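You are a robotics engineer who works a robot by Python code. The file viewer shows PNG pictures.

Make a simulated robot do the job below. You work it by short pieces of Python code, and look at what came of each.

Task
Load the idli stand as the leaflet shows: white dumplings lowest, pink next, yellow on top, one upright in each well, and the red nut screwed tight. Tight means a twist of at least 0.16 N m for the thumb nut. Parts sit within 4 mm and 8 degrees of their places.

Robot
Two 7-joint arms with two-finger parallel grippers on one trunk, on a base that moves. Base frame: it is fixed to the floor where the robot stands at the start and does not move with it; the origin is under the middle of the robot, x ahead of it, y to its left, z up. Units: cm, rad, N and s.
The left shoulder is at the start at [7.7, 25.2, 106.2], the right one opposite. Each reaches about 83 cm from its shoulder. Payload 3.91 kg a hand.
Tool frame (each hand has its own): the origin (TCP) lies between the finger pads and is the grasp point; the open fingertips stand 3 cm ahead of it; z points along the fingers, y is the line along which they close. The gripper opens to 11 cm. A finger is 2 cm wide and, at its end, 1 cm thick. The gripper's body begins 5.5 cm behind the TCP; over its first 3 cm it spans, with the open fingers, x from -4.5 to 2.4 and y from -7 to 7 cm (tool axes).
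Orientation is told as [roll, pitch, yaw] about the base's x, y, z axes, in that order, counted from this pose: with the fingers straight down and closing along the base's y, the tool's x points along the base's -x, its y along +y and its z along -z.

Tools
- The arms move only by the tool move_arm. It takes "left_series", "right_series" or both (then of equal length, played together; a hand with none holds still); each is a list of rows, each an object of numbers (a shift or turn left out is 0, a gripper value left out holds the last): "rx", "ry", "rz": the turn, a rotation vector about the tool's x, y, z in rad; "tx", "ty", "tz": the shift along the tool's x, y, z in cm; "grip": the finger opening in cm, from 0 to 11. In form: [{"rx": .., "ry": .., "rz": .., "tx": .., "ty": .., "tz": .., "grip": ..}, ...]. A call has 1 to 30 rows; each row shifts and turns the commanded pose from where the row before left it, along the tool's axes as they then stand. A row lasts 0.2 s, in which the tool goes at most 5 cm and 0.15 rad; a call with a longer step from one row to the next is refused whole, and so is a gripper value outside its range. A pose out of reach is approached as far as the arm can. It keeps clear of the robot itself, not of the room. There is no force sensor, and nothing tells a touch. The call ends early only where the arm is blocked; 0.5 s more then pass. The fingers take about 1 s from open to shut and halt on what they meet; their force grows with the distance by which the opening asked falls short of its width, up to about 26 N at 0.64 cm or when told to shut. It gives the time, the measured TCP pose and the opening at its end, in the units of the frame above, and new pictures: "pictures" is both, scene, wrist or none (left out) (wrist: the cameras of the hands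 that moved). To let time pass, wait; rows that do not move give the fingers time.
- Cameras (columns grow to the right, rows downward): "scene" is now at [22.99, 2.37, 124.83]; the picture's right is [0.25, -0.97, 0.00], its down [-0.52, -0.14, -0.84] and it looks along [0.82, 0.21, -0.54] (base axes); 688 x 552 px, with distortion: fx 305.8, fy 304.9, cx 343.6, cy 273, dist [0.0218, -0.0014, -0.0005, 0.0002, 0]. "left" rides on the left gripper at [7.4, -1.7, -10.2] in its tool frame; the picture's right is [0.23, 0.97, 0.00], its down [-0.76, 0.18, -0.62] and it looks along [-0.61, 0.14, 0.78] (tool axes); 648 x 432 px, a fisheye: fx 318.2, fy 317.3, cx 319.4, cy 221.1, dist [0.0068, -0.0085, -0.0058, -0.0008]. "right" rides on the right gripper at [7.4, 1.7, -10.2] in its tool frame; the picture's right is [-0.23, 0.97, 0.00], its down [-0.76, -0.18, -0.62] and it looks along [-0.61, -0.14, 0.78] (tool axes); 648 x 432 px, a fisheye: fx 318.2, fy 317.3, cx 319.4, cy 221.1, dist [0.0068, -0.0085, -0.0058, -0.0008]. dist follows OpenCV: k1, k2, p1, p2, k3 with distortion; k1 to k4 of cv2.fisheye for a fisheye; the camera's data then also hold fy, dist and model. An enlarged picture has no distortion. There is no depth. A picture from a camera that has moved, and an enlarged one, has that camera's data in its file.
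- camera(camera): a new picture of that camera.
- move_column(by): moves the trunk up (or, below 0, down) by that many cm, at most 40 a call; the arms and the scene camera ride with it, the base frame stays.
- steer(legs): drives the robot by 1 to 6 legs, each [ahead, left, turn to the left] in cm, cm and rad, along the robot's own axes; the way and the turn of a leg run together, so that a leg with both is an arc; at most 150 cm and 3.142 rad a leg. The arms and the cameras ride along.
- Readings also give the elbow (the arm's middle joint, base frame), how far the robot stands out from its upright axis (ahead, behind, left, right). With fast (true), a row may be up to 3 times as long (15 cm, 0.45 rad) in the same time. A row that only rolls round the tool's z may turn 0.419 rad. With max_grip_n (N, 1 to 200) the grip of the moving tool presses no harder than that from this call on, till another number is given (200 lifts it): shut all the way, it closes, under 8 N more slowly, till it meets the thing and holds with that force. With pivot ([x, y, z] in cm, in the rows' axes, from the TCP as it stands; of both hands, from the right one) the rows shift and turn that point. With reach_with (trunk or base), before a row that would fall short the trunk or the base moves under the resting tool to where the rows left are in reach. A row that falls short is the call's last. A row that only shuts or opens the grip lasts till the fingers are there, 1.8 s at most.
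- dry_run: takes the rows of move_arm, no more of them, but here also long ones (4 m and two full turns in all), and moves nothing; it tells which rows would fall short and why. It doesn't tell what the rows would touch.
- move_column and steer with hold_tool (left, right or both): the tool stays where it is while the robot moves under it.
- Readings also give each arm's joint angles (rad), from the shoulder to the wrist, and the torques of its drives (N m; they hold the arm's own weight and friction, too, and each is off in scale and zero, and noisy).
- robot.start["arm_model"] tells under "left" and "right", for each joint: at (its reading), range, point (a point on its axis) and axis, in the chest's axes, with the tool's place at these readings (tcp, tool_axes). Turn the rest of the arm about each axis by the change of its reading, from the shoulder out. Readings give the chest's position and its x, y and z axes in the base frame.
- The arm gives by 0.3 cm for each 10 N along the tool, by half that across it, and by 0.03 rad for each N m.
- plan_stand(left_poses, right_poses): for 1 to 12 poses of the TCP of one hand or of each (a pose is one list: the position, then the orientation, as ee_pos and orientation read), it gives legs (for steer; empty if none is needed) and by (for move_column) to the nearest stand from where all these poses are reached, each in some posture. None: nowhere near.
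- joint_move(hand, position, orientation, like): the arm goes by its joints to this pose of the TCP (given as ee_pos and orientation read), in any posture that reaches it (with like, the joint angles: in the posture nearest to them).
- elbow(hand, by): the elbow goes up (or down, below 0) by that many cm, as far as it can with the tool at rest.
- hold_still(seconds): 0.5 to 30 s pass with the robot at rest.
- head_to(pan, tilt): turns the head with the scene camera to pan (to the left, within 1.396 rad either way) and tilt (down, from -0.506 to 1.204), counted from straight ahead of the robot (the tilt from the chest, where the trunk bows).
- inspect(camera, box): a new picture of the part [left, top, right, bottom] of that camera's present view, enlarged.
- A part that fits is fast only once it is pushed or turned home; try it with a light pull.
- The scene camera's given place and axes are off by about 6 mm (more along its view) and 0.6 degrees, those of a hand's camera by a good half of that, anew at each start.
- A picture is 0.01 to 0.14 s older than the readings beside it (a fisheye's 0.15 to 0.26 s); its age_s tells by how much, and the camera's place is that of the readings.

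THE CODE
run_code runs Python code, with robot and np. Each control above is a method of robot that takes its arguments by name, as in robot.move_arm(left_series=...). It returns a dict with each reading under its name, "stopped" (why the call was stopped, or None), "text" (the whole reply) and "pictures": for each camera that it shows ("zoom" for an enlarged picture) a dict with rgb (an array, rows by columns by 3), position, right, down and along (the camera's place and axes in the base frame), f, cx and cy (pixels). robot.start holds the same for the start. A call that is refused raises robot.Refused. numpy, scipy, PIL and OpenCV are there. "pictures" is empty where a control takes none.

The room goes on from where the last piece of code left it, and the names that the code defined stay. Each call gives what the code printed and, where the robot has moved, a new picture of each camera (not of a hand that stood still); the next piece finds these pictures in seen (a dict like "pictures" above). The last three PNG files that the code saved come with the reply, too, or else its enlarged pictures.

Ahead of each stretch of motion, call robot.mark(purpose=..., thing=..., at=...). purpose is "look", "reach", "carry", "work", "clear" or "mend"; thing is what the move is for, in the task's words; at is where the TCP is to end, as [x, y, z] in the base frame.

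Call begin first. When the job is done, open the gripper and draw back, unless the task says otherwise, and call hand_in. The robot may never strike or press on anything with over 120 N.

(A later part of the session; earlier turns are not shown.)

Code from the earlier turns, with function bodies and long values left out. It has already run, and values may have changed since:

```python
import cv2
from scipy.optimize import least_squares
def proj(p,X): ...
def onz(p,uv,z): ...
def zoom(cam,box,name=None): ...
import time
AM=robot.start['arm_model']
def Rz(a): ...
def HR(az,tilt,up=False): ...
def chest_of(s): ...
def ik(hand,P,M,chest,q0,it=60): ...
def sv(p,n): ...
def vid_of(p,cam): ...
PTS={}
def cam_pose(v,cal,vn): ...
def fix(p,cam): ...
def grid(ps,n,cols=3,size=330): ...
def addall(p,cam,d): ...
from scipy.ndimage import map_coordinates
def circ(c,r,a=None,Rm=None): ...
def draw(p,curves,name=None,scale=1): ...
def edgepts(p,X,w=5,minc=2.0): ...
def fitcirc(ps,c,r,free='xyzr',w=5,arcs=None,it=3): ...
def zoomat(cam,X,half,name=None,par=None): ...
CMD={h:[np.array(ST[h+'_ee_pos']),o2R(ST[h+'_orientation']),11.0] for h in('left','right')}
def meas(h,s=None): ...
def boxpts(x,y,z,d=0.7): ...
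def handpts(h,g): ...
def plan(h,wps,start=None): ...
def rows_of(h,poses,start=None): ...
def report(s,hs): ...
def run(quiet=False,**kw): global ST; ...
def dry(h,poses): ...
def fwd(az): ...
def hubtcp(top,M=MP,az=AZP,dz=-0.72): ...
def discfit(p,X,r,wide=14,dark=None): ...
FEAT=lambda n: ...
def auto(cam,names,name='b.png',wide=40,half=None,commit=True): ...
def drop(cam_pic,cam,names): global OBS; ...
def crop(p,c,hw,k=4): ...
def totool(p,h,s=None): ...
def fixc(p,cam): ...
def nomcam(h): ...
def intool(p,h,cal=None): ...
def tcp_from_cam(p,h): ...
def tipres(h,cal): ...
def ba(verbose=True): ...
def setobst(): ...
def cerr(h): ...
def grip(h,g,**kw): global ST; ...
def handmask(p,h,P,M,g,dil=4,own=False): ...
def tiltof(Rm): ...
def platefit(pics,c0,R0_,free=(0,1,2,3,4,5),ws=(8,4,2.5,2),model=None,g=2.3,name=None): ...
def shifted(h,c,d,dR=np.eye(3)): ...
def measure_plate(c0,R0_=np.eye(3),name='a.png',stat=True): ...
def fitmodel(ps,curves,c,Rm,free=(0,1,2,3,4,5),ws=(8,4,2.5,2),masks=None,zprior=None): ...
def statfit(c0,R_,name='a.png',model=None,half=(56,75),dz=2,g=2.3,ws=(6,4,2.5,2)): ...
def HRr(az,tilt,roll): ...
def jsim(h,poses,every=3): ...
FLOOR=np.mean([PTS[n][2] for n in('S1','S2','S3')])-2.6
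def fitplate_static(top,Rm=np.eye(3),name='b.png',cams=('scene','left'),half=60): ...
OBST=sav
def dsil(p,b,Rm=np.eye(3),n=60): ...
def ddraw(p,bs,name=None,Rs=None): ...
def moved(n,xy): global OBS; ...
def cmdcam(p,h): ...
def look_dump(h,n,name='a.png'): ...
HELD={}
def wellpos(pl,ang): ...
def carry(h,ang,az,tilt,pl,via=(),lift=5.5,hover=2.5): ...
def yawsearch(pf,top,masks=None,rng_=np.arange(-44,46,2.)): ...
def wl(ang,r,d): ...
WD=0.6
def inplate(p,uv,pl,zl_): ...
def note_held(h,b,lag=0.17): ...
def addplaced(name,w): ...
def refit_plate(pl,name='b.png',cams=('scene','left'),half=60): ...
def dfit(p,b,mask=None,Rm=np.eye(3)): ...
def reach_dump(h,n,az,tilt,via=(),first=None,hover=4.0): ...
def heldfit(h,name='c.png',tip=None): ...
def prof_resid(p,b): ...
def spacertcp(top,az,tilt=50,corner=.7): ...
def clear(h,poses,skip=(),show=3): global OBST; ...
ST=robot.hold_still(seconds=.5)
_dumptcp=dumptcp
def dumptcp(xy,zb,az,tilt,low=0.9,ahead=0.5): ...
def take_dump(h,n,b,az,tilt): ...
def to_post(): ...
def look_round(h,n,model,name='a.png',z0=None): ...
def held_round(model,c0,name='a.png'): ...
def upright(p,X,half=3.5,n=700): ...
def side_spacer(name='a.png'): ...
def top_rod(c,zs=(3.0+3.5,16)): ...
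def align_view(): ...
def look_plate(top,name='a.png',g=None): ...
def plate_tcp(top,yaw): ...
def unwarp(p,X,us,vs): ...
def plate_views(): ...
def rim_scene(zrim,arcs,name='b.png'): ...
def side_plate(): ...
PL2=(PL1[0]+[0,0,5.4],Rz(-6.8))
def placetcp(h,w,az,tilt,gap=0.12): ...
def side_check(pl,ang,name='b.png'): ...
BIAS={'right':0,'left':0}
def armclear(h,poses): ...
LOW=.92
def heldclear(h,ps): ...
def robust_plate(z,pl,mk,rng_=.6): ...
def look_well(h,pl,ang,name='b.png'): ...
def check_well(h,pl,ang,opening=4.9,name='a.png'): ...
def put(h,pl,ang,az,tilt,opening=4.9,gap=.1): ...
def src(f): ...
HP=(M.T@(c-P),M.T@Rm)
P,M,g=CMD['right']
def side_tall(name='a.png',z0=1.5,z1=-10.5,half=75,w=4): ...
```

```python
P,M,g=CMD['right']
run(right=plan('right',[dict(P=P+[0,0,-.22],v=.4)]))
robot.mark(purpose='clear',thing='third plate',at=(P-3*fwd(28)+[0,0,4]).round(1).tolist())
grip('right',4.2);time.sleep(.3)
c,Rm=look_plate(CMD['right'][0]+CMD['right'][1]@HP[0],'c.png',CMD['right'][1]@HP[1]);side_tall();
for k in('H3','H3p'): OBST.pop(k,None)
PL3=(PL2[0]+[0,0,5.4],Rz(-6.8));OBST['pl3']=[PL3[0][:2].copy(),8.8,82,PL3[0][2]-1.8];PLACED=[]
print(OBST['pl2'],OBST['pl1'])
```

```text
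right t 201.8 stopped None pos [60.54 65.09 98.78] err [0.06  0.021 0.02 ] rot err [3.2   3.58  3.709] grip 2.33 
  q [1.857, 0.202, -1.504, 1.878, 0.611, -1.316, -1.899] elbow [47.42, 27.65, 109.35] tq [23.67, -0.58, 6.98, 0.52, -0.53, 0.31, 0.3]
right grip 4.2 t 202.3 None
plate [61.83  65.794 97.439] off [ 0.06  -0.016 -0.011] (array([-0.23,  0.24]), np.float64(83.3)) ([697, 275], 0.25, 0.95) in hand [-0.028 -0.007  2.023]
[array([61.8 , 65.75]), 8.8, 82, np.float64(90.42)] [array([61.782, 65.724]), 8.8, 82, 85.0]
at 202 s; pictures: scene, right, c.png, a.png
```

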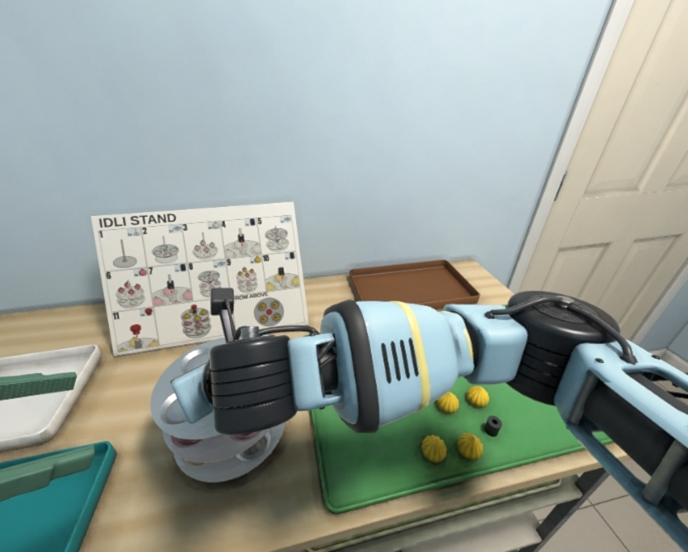

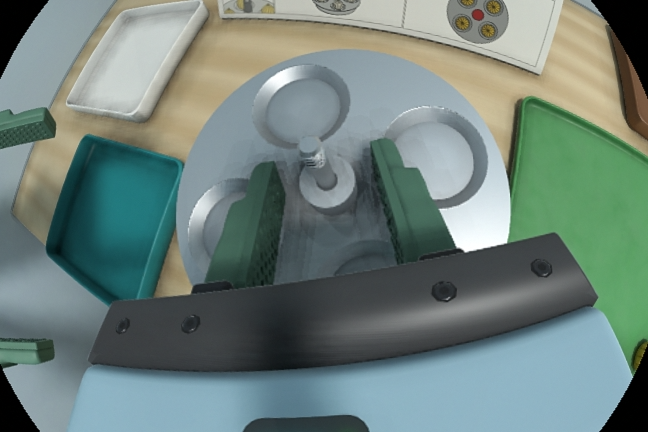

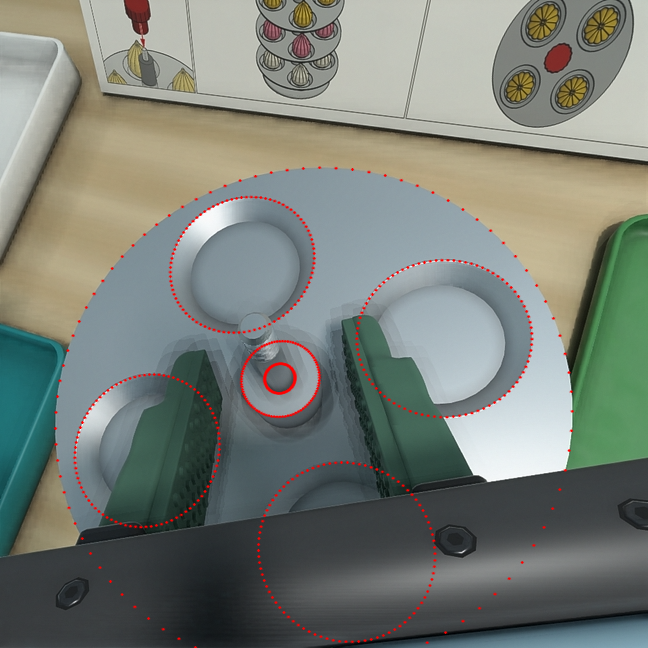

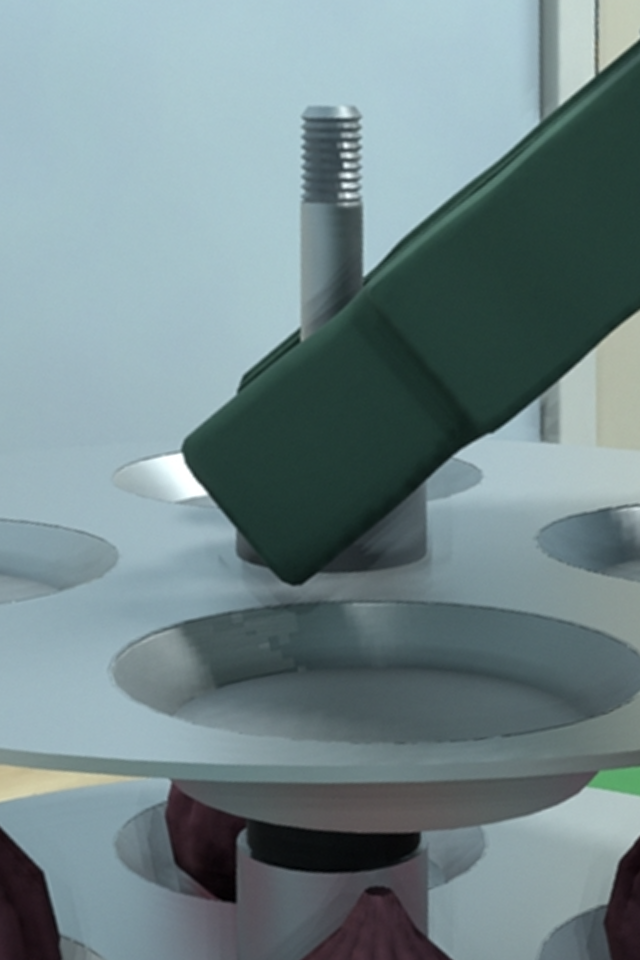

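```python
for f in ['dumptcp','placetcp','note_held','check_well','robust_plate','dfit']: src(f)
ch=chest_of(ST);q0=np.array(ST['right_joint angles'],float);rg=np.array(AM['right']['range'])
def tryp(P,M,q0=q0):
    q,e,er,pts=ik('right',np.array(P,float),M,ch,q0,50);return round(float(np.minimum(q-rg[:,0],rg[:,1]-q).min()),2),round(float(e),2),q.round(2),round(float(pts[3][2]),1)
for n in['Y1','Y2','Y3','Y4']:
    for tilt in(10,20):
        for az in(-60,-30,0):
            print(n,tilt,az,tryp(np.r_[PTS[n][:2],86.2],HR(az,tilt,1)))
for ang in(45,135,225,315):
    for tilt in(10,20):
        for az in(-20,10,30):
            print(ang,tilt,az,tryp(wellpos(PL3,ang)+[0,0,3.3],HR(az,tilt,1)))
```

```text
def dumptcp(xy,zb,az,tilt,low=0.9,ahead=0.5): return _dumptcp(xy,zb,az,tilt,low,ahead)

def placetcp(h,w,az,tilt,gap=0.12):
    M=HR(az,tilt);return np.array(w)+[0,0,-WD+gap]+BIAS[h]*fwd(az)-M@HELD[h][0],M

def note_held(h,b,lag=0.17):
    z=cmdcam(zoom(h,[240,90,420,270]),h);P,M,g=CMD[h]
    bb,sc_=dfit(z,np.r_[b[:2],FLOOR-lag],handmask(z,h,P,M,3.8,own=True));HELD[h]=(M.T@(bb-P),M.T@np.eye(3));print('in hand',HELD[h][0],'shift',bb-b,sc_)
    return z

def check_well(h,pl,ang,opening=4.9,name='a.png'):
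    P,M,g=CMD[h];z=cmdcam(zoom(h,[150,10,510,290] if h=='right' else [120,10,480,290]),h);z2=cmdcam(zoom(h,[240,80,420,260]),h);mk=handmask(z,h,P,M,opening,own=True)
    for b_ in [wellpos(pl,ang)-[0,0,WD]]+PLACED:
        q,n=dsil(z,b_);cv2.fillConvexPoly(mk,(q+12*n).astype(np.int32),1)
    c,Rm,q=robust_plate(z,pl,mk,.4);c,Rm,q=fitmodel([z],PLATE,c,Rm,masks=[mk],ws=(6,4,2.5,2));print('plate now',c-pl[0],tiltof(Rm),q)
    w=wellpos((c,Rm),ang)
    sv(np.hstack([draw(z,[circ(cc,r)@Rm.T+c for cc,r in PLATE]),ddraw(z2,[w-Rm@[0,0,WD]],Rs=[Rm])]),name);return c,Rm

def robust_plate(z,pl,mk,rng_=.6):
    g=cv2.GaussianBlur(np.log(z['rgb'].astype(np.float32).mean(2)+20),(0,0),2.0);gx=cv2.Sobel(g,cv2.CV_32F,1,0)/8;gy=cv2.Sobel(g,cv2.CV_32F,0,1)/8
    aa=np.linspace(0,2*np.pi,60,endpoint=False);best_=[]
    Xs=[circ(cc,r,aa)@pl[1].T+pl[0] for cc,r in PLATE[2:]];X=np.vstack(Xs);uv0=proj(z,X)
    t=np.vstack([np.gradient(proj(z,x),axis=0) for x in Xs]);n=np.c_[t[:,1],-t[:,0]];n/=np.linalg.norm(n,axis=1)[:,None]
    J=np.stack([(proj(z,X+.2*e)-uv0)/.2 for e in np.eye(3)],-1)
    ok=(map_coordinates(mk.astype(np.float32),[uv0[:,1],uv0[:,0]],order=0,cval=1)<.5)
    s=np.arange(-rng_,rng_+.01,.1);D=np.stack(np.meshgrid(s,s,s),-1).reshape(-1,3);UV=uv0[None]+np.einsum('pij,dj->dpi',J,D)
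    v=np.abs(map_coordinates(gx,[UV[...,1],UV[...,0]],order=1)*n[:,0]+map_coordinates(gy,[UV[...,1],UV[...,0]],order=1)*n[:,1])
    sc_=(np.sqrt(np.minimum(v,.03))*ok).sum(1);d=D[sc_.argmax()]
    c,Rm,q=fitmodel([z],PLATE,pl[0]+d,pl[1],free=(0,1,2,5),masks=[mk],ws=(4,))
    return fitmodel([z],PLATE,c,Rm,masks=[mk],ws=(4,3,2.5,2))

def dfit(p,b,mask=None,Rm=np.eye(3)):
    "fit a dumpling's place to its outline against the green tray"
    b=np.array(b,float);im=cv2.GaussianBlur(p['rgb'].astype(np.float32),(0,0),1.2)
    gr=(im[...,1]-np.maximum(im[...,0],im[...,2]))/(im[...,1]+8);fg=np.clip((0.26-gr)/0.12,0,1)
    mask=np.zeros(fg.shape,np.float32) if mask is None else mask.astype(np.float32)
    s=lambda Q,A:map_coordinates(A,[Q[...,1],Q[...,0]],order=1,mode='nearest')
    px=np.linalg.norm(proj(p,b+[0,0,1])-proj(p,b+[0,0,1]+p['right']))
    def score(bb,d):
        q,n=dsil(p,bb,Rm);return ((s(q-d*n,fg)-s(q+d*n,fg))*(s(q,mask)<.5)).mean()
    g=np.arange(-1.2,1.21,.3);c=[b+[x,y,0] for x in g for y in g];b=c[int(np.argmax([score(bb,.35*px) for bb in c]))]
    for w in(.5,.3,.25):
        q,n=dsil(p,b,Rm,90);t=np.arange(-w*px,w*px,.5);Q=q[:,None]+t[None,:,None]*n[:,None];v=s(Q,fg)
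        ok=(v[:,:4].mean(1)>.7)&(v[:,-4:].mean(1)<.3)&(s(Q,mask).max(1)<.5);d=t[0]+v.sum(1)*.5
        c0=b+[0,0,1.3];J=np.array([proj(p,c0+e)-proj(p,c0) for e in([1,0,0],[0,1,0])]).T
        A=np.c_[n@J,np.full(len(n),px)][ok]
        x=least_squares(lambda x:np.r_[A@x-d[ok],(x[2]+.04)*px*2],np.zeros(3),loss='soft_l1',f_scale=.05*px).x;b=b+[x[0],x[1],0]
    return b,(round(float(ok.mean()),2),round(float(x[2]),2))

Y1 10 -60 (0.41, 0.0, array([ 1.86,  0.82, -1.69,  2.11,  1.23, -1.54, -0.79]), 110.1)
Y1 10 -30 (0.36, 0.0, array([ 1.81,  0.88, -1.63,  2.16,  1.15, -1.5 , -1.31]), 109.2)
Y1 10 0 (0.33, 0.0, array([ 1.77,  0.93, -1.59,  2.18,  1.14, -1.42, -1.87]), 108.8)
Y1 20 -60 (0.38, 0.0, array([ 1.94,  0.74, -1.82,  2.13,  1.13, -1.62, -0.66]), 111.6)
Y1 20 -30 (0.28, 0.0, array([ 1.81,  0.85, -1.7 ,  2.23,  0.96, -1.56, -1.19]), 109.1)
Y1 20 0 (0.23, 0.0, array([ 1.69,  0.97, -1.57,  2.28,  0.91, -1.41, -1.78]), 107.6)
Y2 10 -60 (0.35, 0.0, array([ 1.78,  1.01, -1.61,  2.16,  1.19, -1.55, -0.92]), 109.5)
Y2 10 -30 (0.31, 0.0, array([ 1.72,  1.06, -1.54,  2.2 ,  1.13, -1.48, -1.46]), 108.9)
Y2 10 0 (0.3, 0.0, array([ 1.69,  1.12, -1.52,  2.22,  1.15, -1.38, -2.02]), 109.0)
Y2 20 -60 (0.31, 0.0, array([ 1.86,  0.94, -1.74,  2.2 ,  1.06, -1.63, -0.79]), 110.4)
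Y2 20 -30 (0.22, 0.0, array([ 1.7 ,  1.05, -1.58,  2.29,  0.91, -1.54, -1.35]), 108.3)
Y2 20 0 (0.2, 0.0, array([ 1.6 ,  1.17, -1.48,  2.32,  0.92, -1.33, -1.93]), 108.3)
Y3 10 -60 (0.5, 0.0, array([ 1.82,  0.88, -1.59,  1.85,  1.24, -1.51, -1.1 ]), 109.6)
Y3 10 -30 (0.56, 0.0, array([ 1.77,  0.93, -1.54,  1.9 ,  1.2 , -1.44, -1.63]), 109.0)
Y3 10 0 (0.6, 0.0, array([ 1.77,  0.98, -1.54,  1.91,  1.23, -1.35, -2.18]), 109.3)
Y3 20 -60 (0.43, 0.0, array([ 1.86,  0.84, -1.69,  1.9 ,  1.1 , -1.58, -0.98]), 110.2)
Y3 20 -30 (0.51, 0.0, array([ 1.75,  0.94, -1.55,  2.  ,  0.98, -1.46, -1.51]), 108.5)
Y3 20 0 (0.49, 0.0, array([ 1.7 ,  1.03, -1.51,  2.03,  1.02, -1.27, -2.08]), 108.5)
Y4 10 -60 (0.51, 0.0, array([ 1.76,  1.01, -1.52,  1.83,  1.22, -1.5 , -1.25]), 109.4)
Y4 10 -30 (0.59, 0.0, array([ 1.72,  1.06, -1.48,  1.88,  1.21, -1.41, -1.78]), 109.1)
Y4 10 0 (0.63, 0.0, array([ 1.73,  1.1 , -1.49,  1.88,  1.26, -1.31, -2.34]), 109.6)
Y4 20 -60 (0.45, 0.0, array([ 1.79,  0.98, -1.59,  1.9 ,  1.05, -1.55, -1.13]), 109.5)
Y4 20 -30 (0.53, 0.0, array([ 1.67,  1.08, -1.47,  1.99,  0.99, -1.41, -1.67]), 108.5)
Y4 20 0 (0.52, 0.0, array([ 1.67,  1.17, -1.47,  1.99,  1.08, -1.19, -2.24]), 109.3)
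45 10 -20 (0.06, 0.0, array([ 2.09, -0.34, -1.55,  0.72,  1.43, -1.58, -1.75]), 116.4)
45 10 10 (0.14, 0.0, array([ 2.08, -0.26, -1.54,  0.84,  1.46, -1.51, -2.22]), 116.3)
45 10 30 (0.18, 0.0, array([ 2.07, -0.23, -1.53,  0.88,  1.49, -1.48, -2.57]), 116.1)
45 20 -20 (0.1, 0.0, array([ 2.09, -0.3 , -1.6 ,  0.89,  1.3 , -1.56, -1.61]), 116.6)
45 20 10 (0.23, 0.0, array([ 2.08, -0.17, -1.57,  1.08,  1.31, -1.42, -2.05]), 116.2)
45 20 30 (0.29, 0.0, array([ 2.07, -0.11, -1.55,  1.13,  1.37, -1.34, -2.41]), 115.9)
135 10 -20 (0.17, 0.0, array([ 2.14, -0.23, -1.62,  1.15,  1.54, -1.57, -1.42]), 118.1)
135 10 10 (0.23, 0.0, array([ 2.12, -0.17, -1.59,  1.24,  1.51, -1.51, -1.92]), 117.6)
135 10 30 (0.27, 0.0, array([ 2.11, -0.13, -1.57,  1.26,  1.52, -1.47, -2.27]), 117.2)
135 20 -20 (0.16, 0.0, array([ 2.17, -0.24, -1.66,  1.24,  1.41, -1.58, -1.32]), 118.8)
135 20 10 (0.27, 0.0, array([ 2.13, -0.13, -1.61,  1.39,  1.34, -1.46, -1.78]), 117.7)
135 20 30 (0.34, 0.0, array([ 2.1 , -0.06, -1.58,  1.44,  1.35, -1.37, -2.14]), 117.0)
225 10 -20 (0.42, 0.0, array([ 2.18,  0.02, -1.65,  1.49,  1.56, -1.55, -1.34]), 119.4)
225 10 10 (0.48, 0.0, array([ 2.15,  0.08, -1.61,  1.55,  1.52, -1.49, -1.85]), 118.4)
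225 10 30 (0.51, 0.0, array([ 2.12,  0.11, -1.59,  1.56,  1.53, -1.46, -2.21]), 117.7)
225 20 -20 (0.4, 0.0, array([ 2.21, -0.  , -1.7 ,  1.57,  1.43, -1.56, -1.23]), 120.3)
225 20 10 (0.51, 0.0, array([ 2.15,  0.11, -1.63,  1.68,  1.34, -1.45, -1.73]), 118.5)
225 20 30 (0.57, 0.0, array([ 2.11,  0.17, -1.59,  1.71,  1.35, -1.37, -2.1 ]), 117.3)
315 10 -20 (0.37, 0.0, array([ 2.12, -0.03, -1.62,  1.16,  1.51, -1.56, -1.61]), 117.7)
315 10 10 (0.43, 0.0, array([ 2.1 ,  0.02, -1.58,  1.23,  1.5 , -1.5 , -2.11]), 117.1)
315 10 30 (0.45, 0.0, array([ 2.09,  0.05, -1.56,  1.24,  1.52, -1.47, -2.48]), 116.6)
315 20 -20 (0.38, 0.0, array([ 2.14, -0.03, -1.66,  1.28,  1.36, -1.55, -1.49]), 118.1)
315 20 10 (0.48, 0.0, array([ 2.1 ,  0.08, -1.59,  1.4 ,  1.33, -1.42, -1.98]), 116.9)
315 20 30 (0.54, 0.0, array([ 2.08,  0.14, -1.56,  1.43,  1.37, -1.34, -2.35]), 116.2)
at 202 s; pictures: none, as the robot has not moved
```

```python
THING='yellow dumpling'
def dumptcp(xy,zb,az,tilt,low=0.9,ahead=0.5):
    P,M=_dumptcp(xy,zb,az,tilt,low,ahead);return P,M@Rz(180)
def placetcp(h,w,az,tilt,gap=0.12):
    M=HR(az,tilt,1);return np.array(w)+[0,0,-WD+gap]-M@HELD[h][0],M
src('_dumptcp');print(BIAS,LOW)
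for n in['Y3']:
    for az in(-60,-45,-30,-15):
        G,M=dumptcp(PTS[n],FLOOR,az,18,low=LOW);print(n,az,G);clear('right',[(G,M,5.6)],skip=(n,n+'t','table'),show=2)
P0,M0,g0=CMD['right']
ps=reach_dump('right','Y3',-40,18,first=[dict(P=P0-3.0*fwd(28)+[0,0,4.2],v=2,r=1.5)],via=[dict(P=[60,51,102.5],M=HR(5,38,1),r=5)])
print(len(ps));dry('right',ps)
```

```text
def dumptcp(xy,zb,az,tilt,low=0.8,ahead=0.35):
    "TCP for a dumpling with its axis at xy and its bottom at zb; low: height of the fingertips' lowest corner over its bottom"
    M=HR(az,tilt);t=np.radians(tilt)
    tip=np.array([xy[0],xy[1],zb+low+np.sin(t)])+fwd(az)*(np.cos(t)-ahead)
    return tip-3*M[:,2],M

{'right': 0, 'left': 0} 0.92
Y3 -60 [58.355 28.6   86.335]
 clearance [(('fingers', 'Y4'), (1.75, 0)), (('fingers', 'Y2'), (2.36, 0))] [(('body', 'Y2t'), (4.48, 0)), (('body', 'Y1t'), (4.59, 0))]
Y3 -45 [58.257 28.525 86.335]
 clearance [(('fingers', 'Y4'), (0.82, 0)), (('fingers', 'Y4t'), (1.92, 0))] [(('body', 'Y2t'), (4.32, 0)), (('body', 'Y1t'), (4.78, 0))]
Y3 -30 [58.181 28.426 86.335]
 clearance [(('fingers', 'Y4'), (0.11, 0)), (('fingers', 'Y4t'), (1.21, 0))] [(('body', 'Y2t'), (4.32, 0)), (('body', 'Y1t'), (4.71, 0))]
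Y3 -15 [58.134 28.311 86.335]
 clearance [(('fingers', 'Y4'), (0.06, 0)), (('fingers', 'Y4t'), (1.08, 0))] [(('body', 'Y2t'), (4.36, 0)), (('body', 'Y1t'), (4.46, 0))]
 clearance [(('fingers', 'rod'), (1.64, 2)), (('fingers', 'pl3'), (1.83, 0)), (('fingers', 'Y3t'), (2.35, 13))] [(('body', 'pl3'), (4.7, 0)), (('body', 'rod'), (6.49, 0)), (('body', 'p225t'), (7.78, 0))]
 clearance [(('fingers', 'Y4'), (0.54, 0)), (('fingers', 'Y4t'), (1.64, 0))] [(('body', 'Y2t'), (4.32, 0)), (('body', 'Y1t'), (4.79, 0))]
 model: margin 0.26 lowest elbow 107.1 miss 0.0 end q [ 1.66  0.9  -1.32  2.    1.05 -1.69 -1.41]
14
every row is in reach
at 202 s; pictures: scene
```

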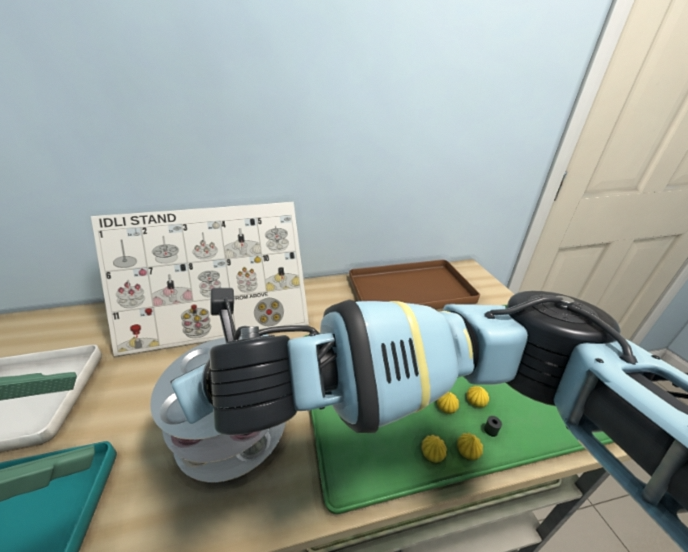

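```python
ps=reach_dump('right','Y3',-58,18,first=[dict(P=P0-3.0*fwd(28)+[0,0,4.2],v=2,r=1.5)],via=[dict(P=[60,51,102.5],M=HR(0,38,1),r=5)])
run(right=ps)
b,sc=look_dump('right','Y3')
PLm=refit_plate(PL3)
```

```text
clearance [(('fingers', 'rod'), (1.64, 2)), (('fingers', 'pl3'), (1.82, 0)), (('fingers', 'Y3t'), (2.35, 15))] [(('body', 'pl3'), (4.7, 0)), (('body', 'rod'), (6.48, 0)), (('body', 'p225t'), (7.78, 0))]
 clearance [(('fingers', 'Y4'), (1.64, 0)), (('fingers', 'Y2'), (2.42, 0))] [(('body', 'Y2t'), (4.42, 0)), (('body', 'Y1t'), (4.63, 0))]
 model: margin 0.13 lowest elbow 105.8 miss 0.0 end q [ 1.63  0.83 -1.25  1.94  1.04 -1.82 -1.13]
right t 205.9 stopped None pos [58.37 28.55 90.41] err [ 0.029 -0.042  0.075] rot err [-2.228  1.97   2.77 ] grip 5.61 
  q [1.766, 0.855, -1.426, 1.943, 1.119, -1.737, -1.089] elbow [38.21, 8.09, 108.79] tq [21.22, 1.44, 6.64, -0.23, -0.16, 0.05, 0.15]
Y3 found at [58.36  28.283 82.253] off [-0.234  0.095] score (1.0, -0.04)
plate [61.856 65.77  97.573] (array([0.05, 0.12]), np.float64(-6.6)) ([976, 184], 0.21, 0.93)
at 206 s; pictures: scene, right, a.png, b.png
```

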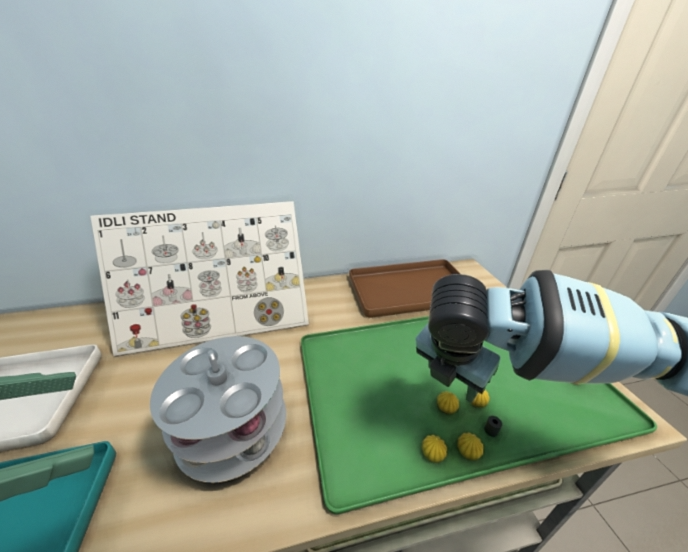

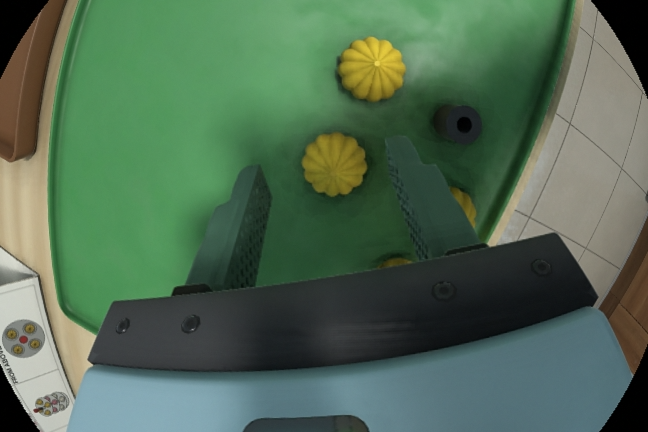

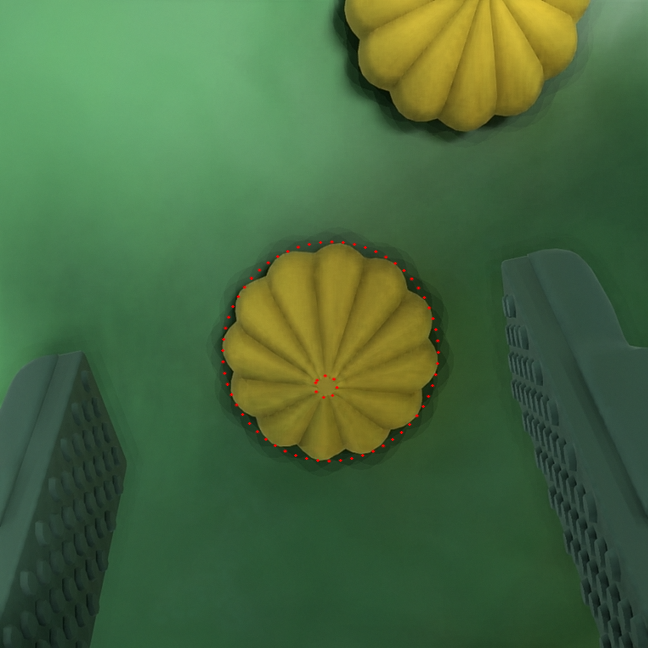

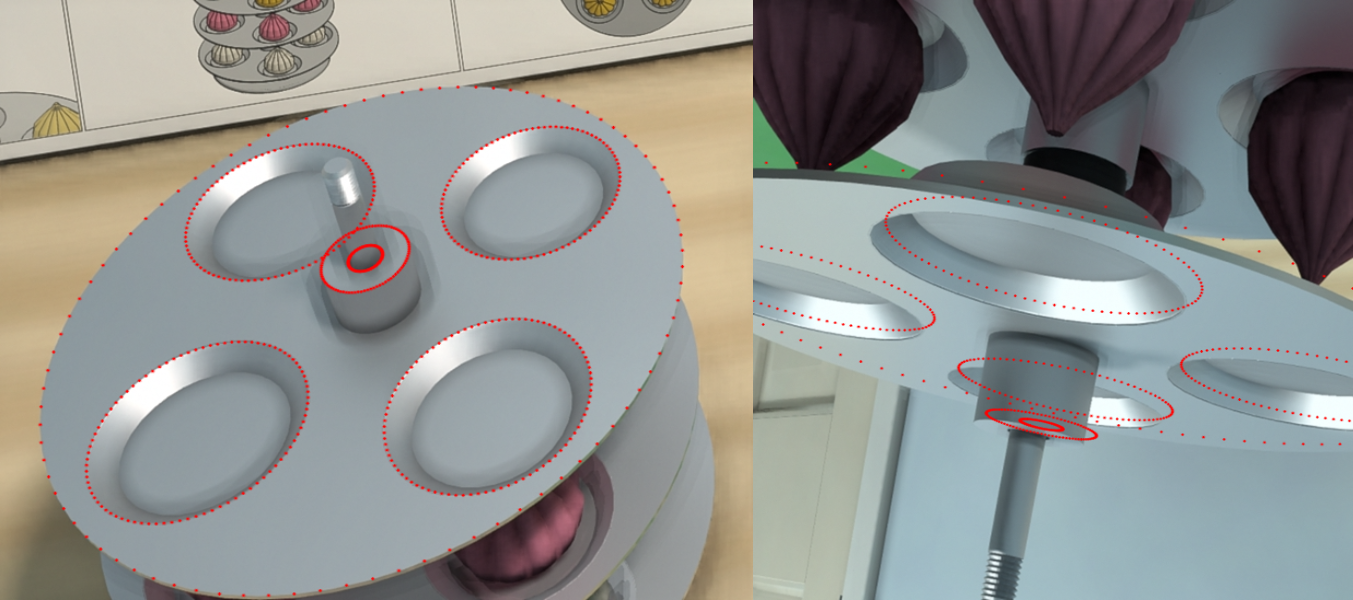

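```python
PL3=(np.array([61.82,65.77,97.6]),Rz(-6.7))
heldfit_old=heldfit
def yfit(z,b,Rd,mk,zs=.25):
    "a yellow dumpling's place from its outline; its distance is held softly"
    im=cv2.GaussianBlur(z['rgb'].astype(np.float32),(0,0),1.2);mn=np.minimum(im[...,0],im[...,1]);fg=np.clip(((mn-im[...,2])/(mn+10)-.25)/.2,0,1)
    s=lambda Q,A:map_coordinates(A,[Q[...,1],Q[...,0]],order=1,mode='nearest');b=np.array(b,float);b0=b.copy()
    px=np.linalg.norm(proj(z,b+[0,0,1])-proj(z,b+[0,0,1]+z['right']))
    for w in(.6,.3,.25):
        q,n=dsil(z,b,Rd,160);t=np.arange(-w*px,w*px,.5);Q=q[:,None]+t[None,:,None]*n[:,None];v=s(Q,fg)
        ok=(v[:,:4].mean(1)>.7)&(v[:,-4:].mean(1)<.3)&(s(q,mk.astype(np.float32))<.5);d=t[0]+v.sum(1)*.5+.05*px
        X=onz(z,q[ok],b[2]+1.2);A=np.array([n_@np.array([(proj(z,x+.1*e)-proj(z,x))*10 for e in np.eye(3)]).T for n_,x in zip(n[ok],X)])
        x=least_squares(lambda x:np.r_[(A@x-d[ok])/(.04*px)/np.sqrt(6),(b[2]+x[2]-b0[2])/zs],np.zeros(3),loss='soft_l1').x;b=b+x
    return b,round(float(ok.mean()),2)
def heldfit(h,name='c.png',tip=None):
    z=cmdcam(zoom(h,[262,105,392,235]),h);P,M,g=CMD[h];b=P+M@HELD[h][0];Rd=M@HELD[h][1]
    b,ok=yfit(z,b,Rd,handmask(z,h,P,M,3.7,own=True,dil=3));new=M.T@(b-P)
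    print('in hand',new,'change (base axes)',M@(new-HELD[h][0]),'outline',ok);HELD[h]=(new,HELD[h][1]);ddraw(z,[b],name,Rs=[Rd])
z=cmdcam(zoom('right',[262,105,392,235]),'right');print(yfit(z,b,np.eye(3),handmask(z,'right',*CMD['right'],own=True),zs=5))
take_dump('right','Y3',b,-58,18)
```

```text
(array([58.356, 28.285, 82.267]), 1.0)
err [-0.057 -0.097  0.065]
right grip 3.68 t 208.8 None
in hand [-0.778 -0.023  4.039] shift [ 0.037 -0.015  0.   ] (0.66, -0.04)
in hand [-0.796 -0.027  4.057] change (base axes) [-0.003  0.012 -0.022] outline 0.76
at 209 s; pictures: scene, right, c.png
```

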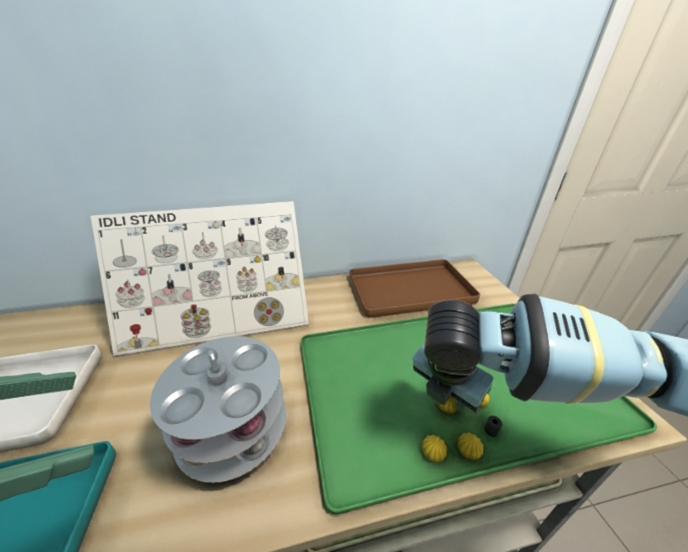

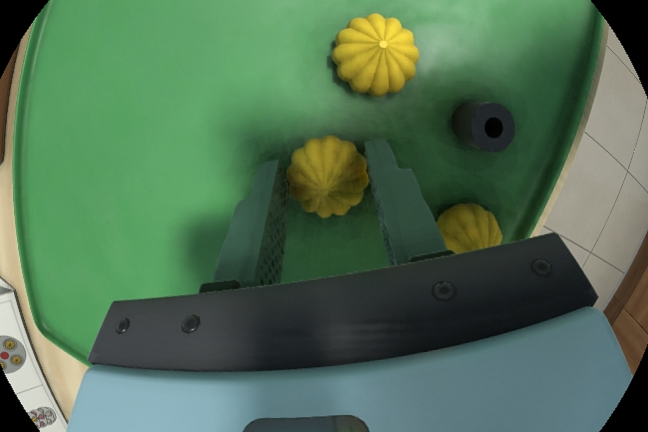

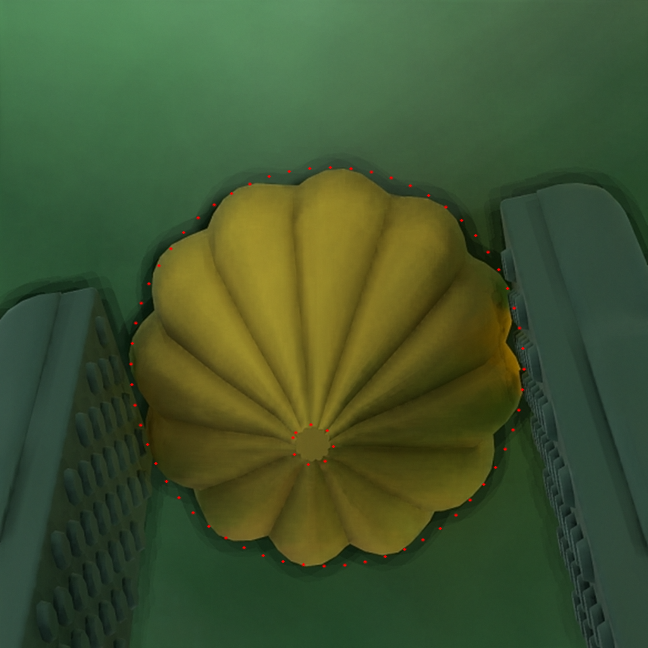

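```python
def carry3(h,ang,az,tilt,pl,via=(),lift=7,hover=2.0):
    P0,M0,g=CMD[h];T,M=placetcp(h,wellpos(pl,ang),az,tilt)
    robot.mark(purpose='carry',thing=THING,at=T.round(1).tolist())
    via=[dict(w) for w in via];via[-1].setdefault('M',M)
    ps=plan(h,[dict(P=P0+[0,0,lift],v=2.8,r=3)]+via+[dict(P=T+[0,0,hover],M=M,v=2)])
    print(len(ps),'rows, T',T);clear(h,[(P,M_,3.7) for P,M_,g in ps[2:]],skip=('table',));heldclear(h,ps[2:]);clear(h,[(T,M,4.9)],skip=('pl3','pl2'));jsim(h,ps);return ps
ps=carry3('right',45,20,18,PL3,via=[dict(P=[65,50,103.5],M=HR(-8,18,1),r=6),dict(P=[67,66,103],r=2.5)])
dry('right',ps)
```

```text
15 rows, T [65.616 68.934 99.424]
 clearance [(('fingers', 'pl3'), (2.44, 12)), (('fingers', 'rod'), (2.86, 9)), (('fingers', 'p45t'), (4.9, 12))] [(('body', 'rod'), (3.94, 12)), (('body', 'pl3'), (9.44, 12)), (('body', 'p135t'), (11.79, 12))]
 held dumpling [(1.5, 'pl3'), (2.3, 'pl3'), (3.0, 'pl3')]
 clearance [(('fingers', 'rod'), (2.38, 0)), (('fingers', 'p45t'), (3.21, 0)), (('fingers', 'p45'), (4.47, 0))] [(('body', 'rod'), (2.04, 0)), (('body', 'p135t'), (9.79, 0)), (('body', 'p315t'), (10.02, 0))]
 model: margin 0.2 lowest elbow 107.8 miss 0.0 end q [ 2.03 -0.15 -1.4   1.09  1.25 -1.52 -2.27]
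every row is in reach
at 209 s; pictures: scene
```

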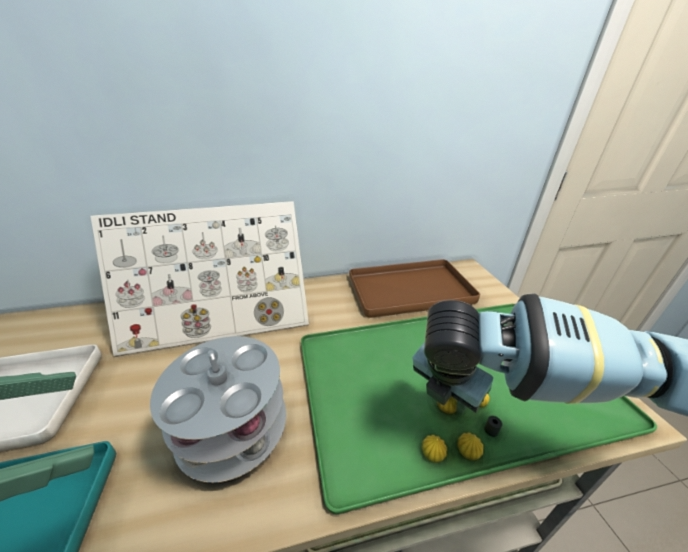

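```python
run(right=ps)
pl=look_well('right',PL3,45)
side_tall(z0=2,z1=-8,half=100,w=8);
```

```text
right t 212.2 stopped None pos [ 65.64  69.   101.54] err [0.024 0.066 0.116] rot err [-3.628 -1.156  1.291] grip 3.68 
  q [2.04, -0.157, -1.4, 1.094, 1.257, -1.527, -2.267] elbow [47.32, 39.23, 115.14] tq [26.26, -0.06, 5.5, -0.7, -0.16, 0.32, 0.27]
plate by hand camera [61.59  65.946 97.244] off [-0.23   0.176 -0.356] (array([-0.43, -0.11]), np.float64(-6.7)) ([244], 0.21, 0.98)
in hand [-0.85  -0.048  4.169] change (base axes) [-0.023  0.014 -0.124] outline 0.77
at 212 s; pictures: scene, right, c.png, b.png, a.png
```

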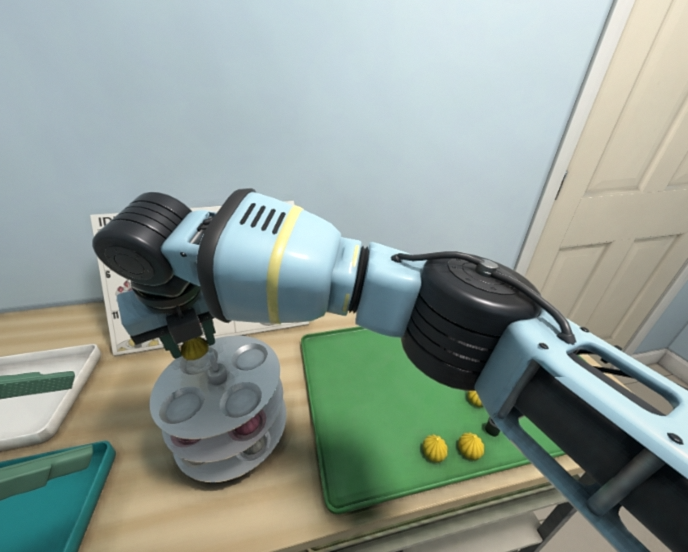

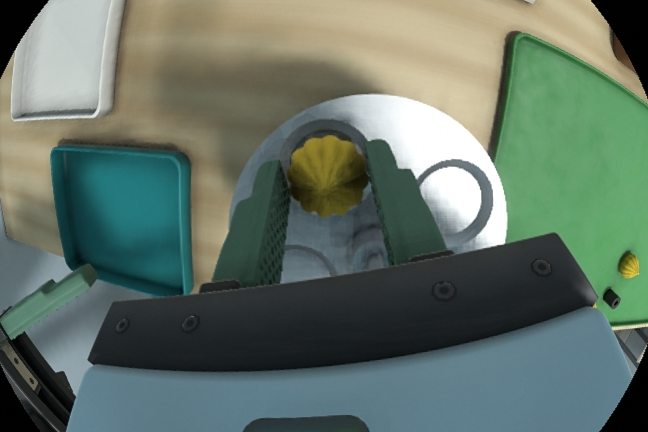

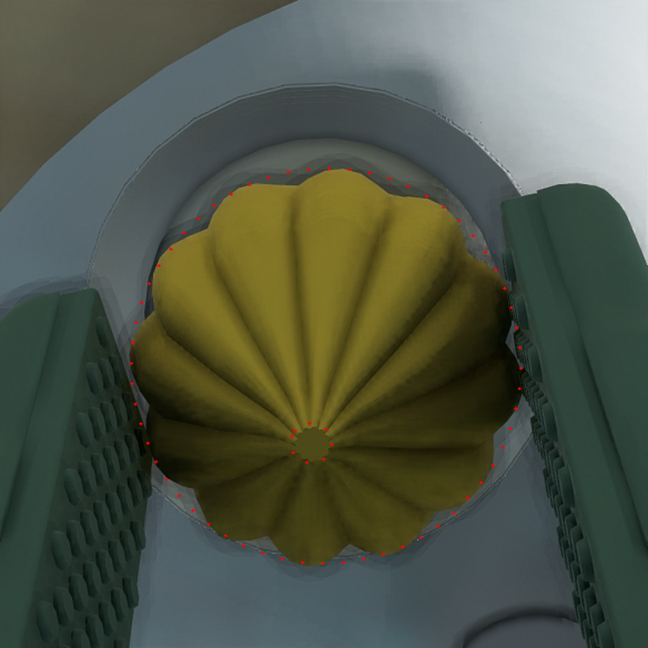

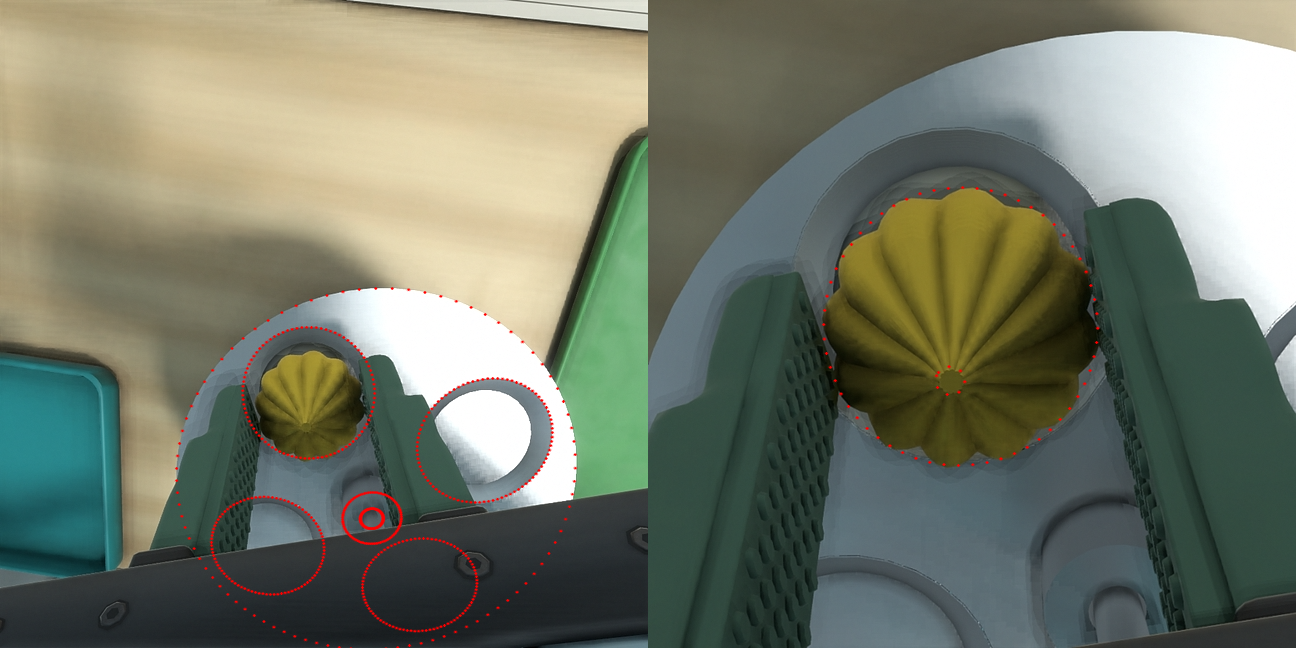

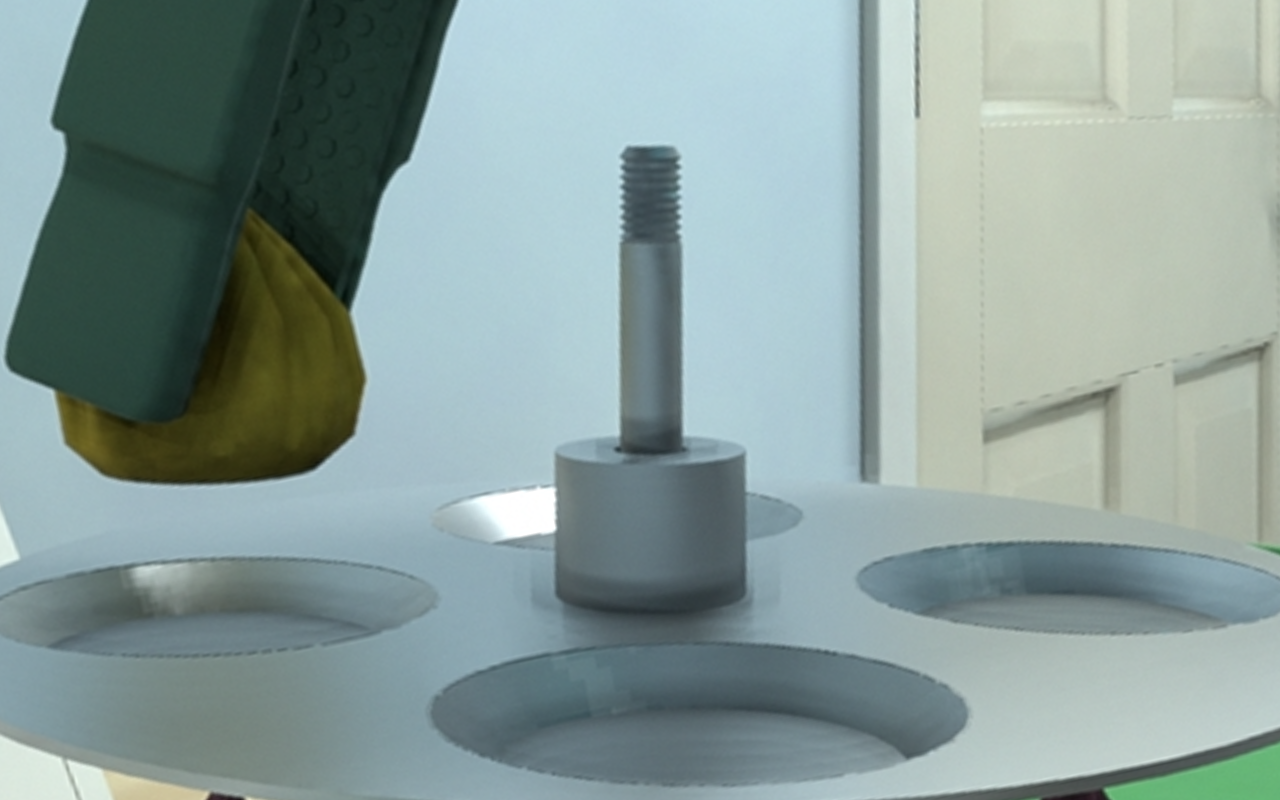

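```python
P,M,g=CMD['right'];print('bottom over sheet',(P+M@HELD['right'][0])[2]-wellpos(pl,45)[2], placetcp('right',wellpos(pl,45),20,18,.16)[0]-P)
pl3=put('right',pl,45,20,18,gap=.16)
side_tall('b.png',z0=2,z1=-8,half=100,w=9);
```

```text
bottom over sheet 1.7141548195615997 [-0.195  0.167 -2.154]
fingertip over plate 1.24
right grip 4.89 t 213.7 None
plate now [ 0.057 -0.193  0.129] (array([-0.09,  0.09]), np.float64(-6.6)) ([232], 0.21, 0.98)
at 214 s; pictures: scene, right, a.png, b.png
```

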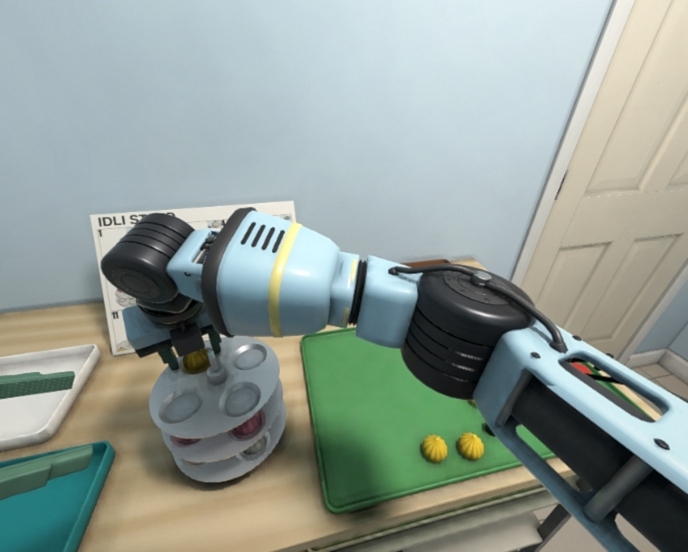

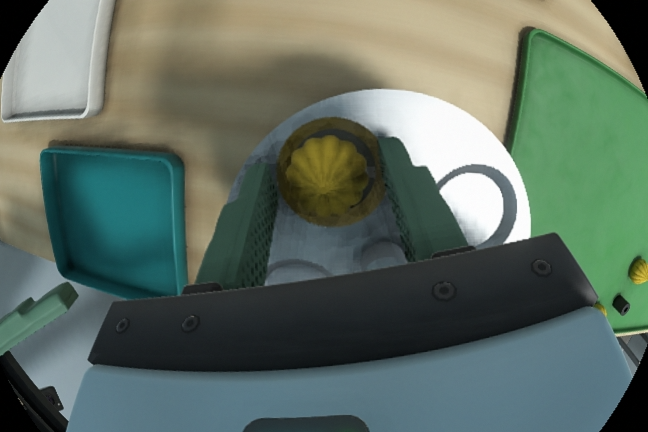

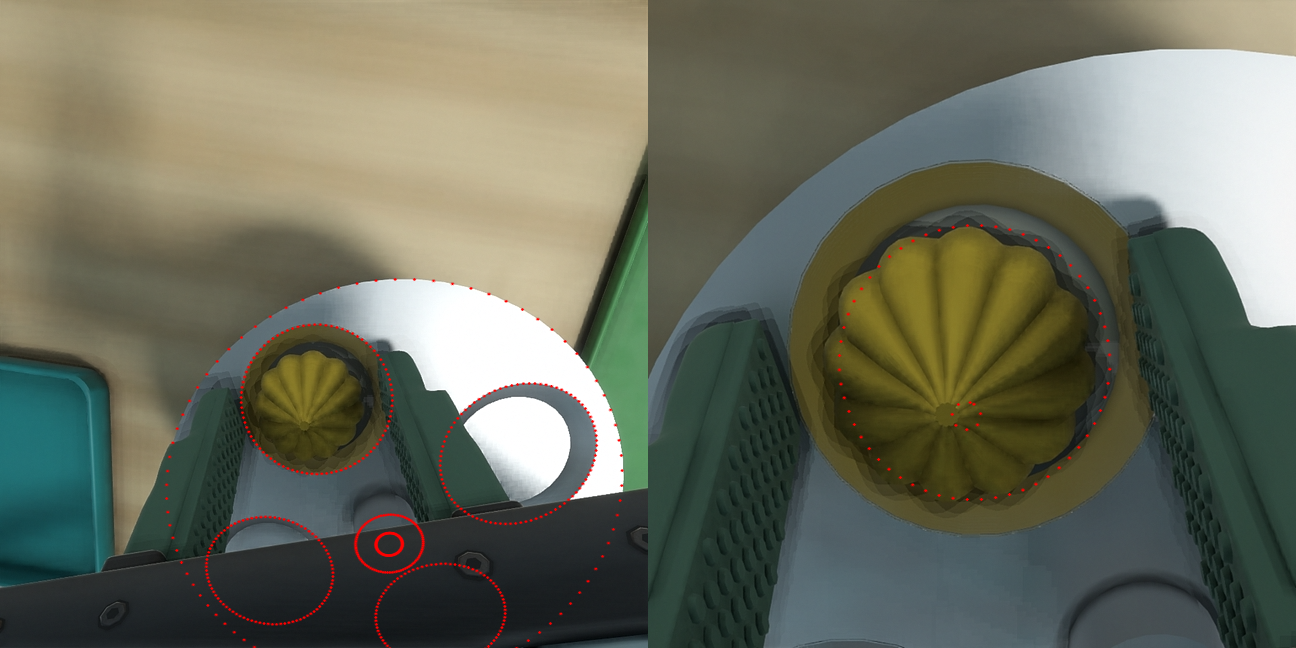

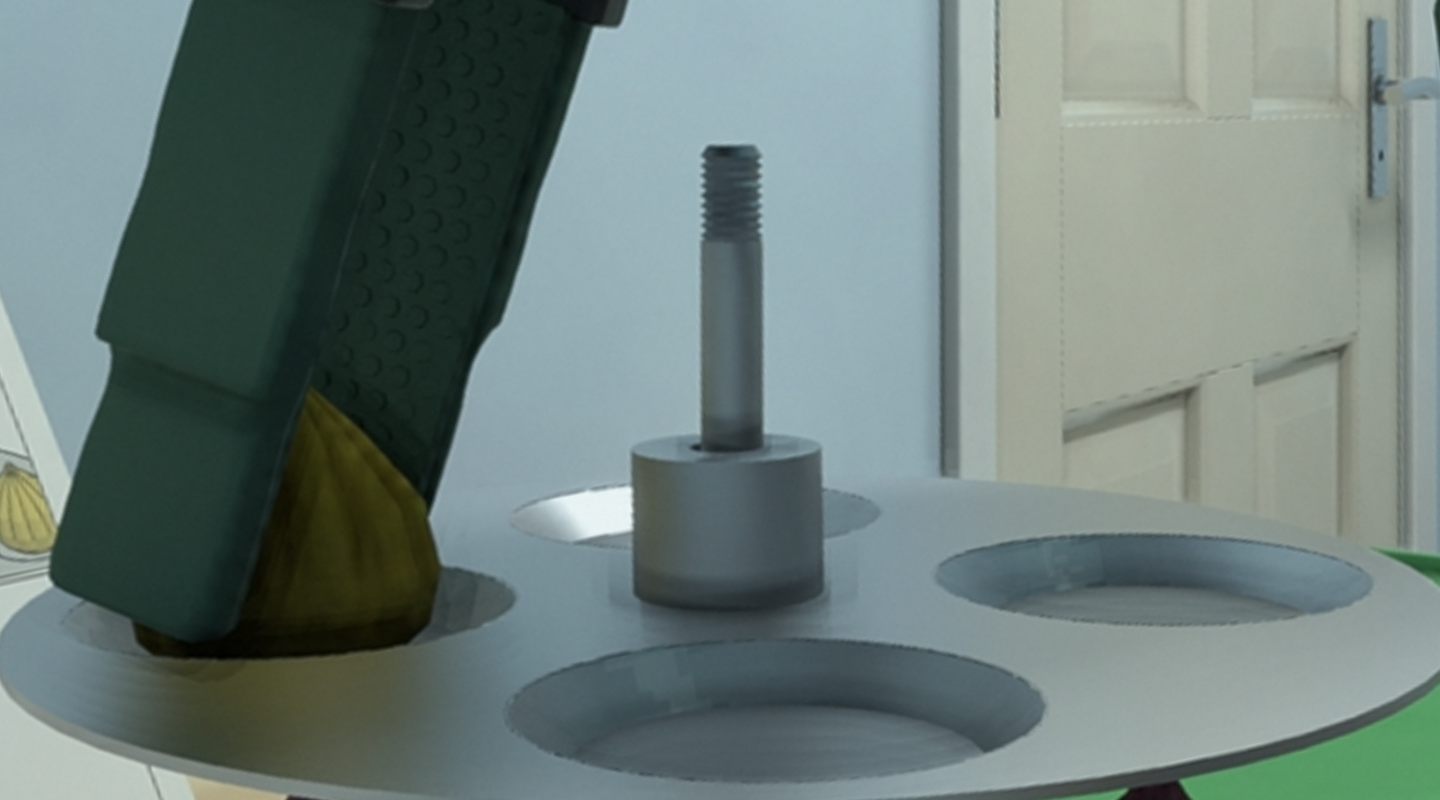

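```python
def offset(pl,ang,name='c.png',opening=4.9):
    P,M,g=CMD['right'];z=cmdcam(zoom('right',[262,105,392,235]),'right');w=wellpos(pl,ang)
    mk=handmask(z,'right',P,M,opening,own=True)
    c,Rm,q=fitmodel([z],[((0,0,0),2.74)],w,pl[1],free=(0,1),masks=[mk],ws=(5,3,2));print('well shift',c-w,q)
    sv(draw(z,[circ((0,0,0),2.74)@Rm.T+c,circ((0,0,-WD+3.62),.17)@Rm.T+c]+[circ((0,0,-WD+1.2),1.9)@Rm.T+c]),name);return z,c,Rm
z,w,Rm=offset(pl3,45)
```

```text
well shift [-0.014 -0.013  0.   ] ([119], 0.48, 0.77)
at 214 s; pictures: c.png
```

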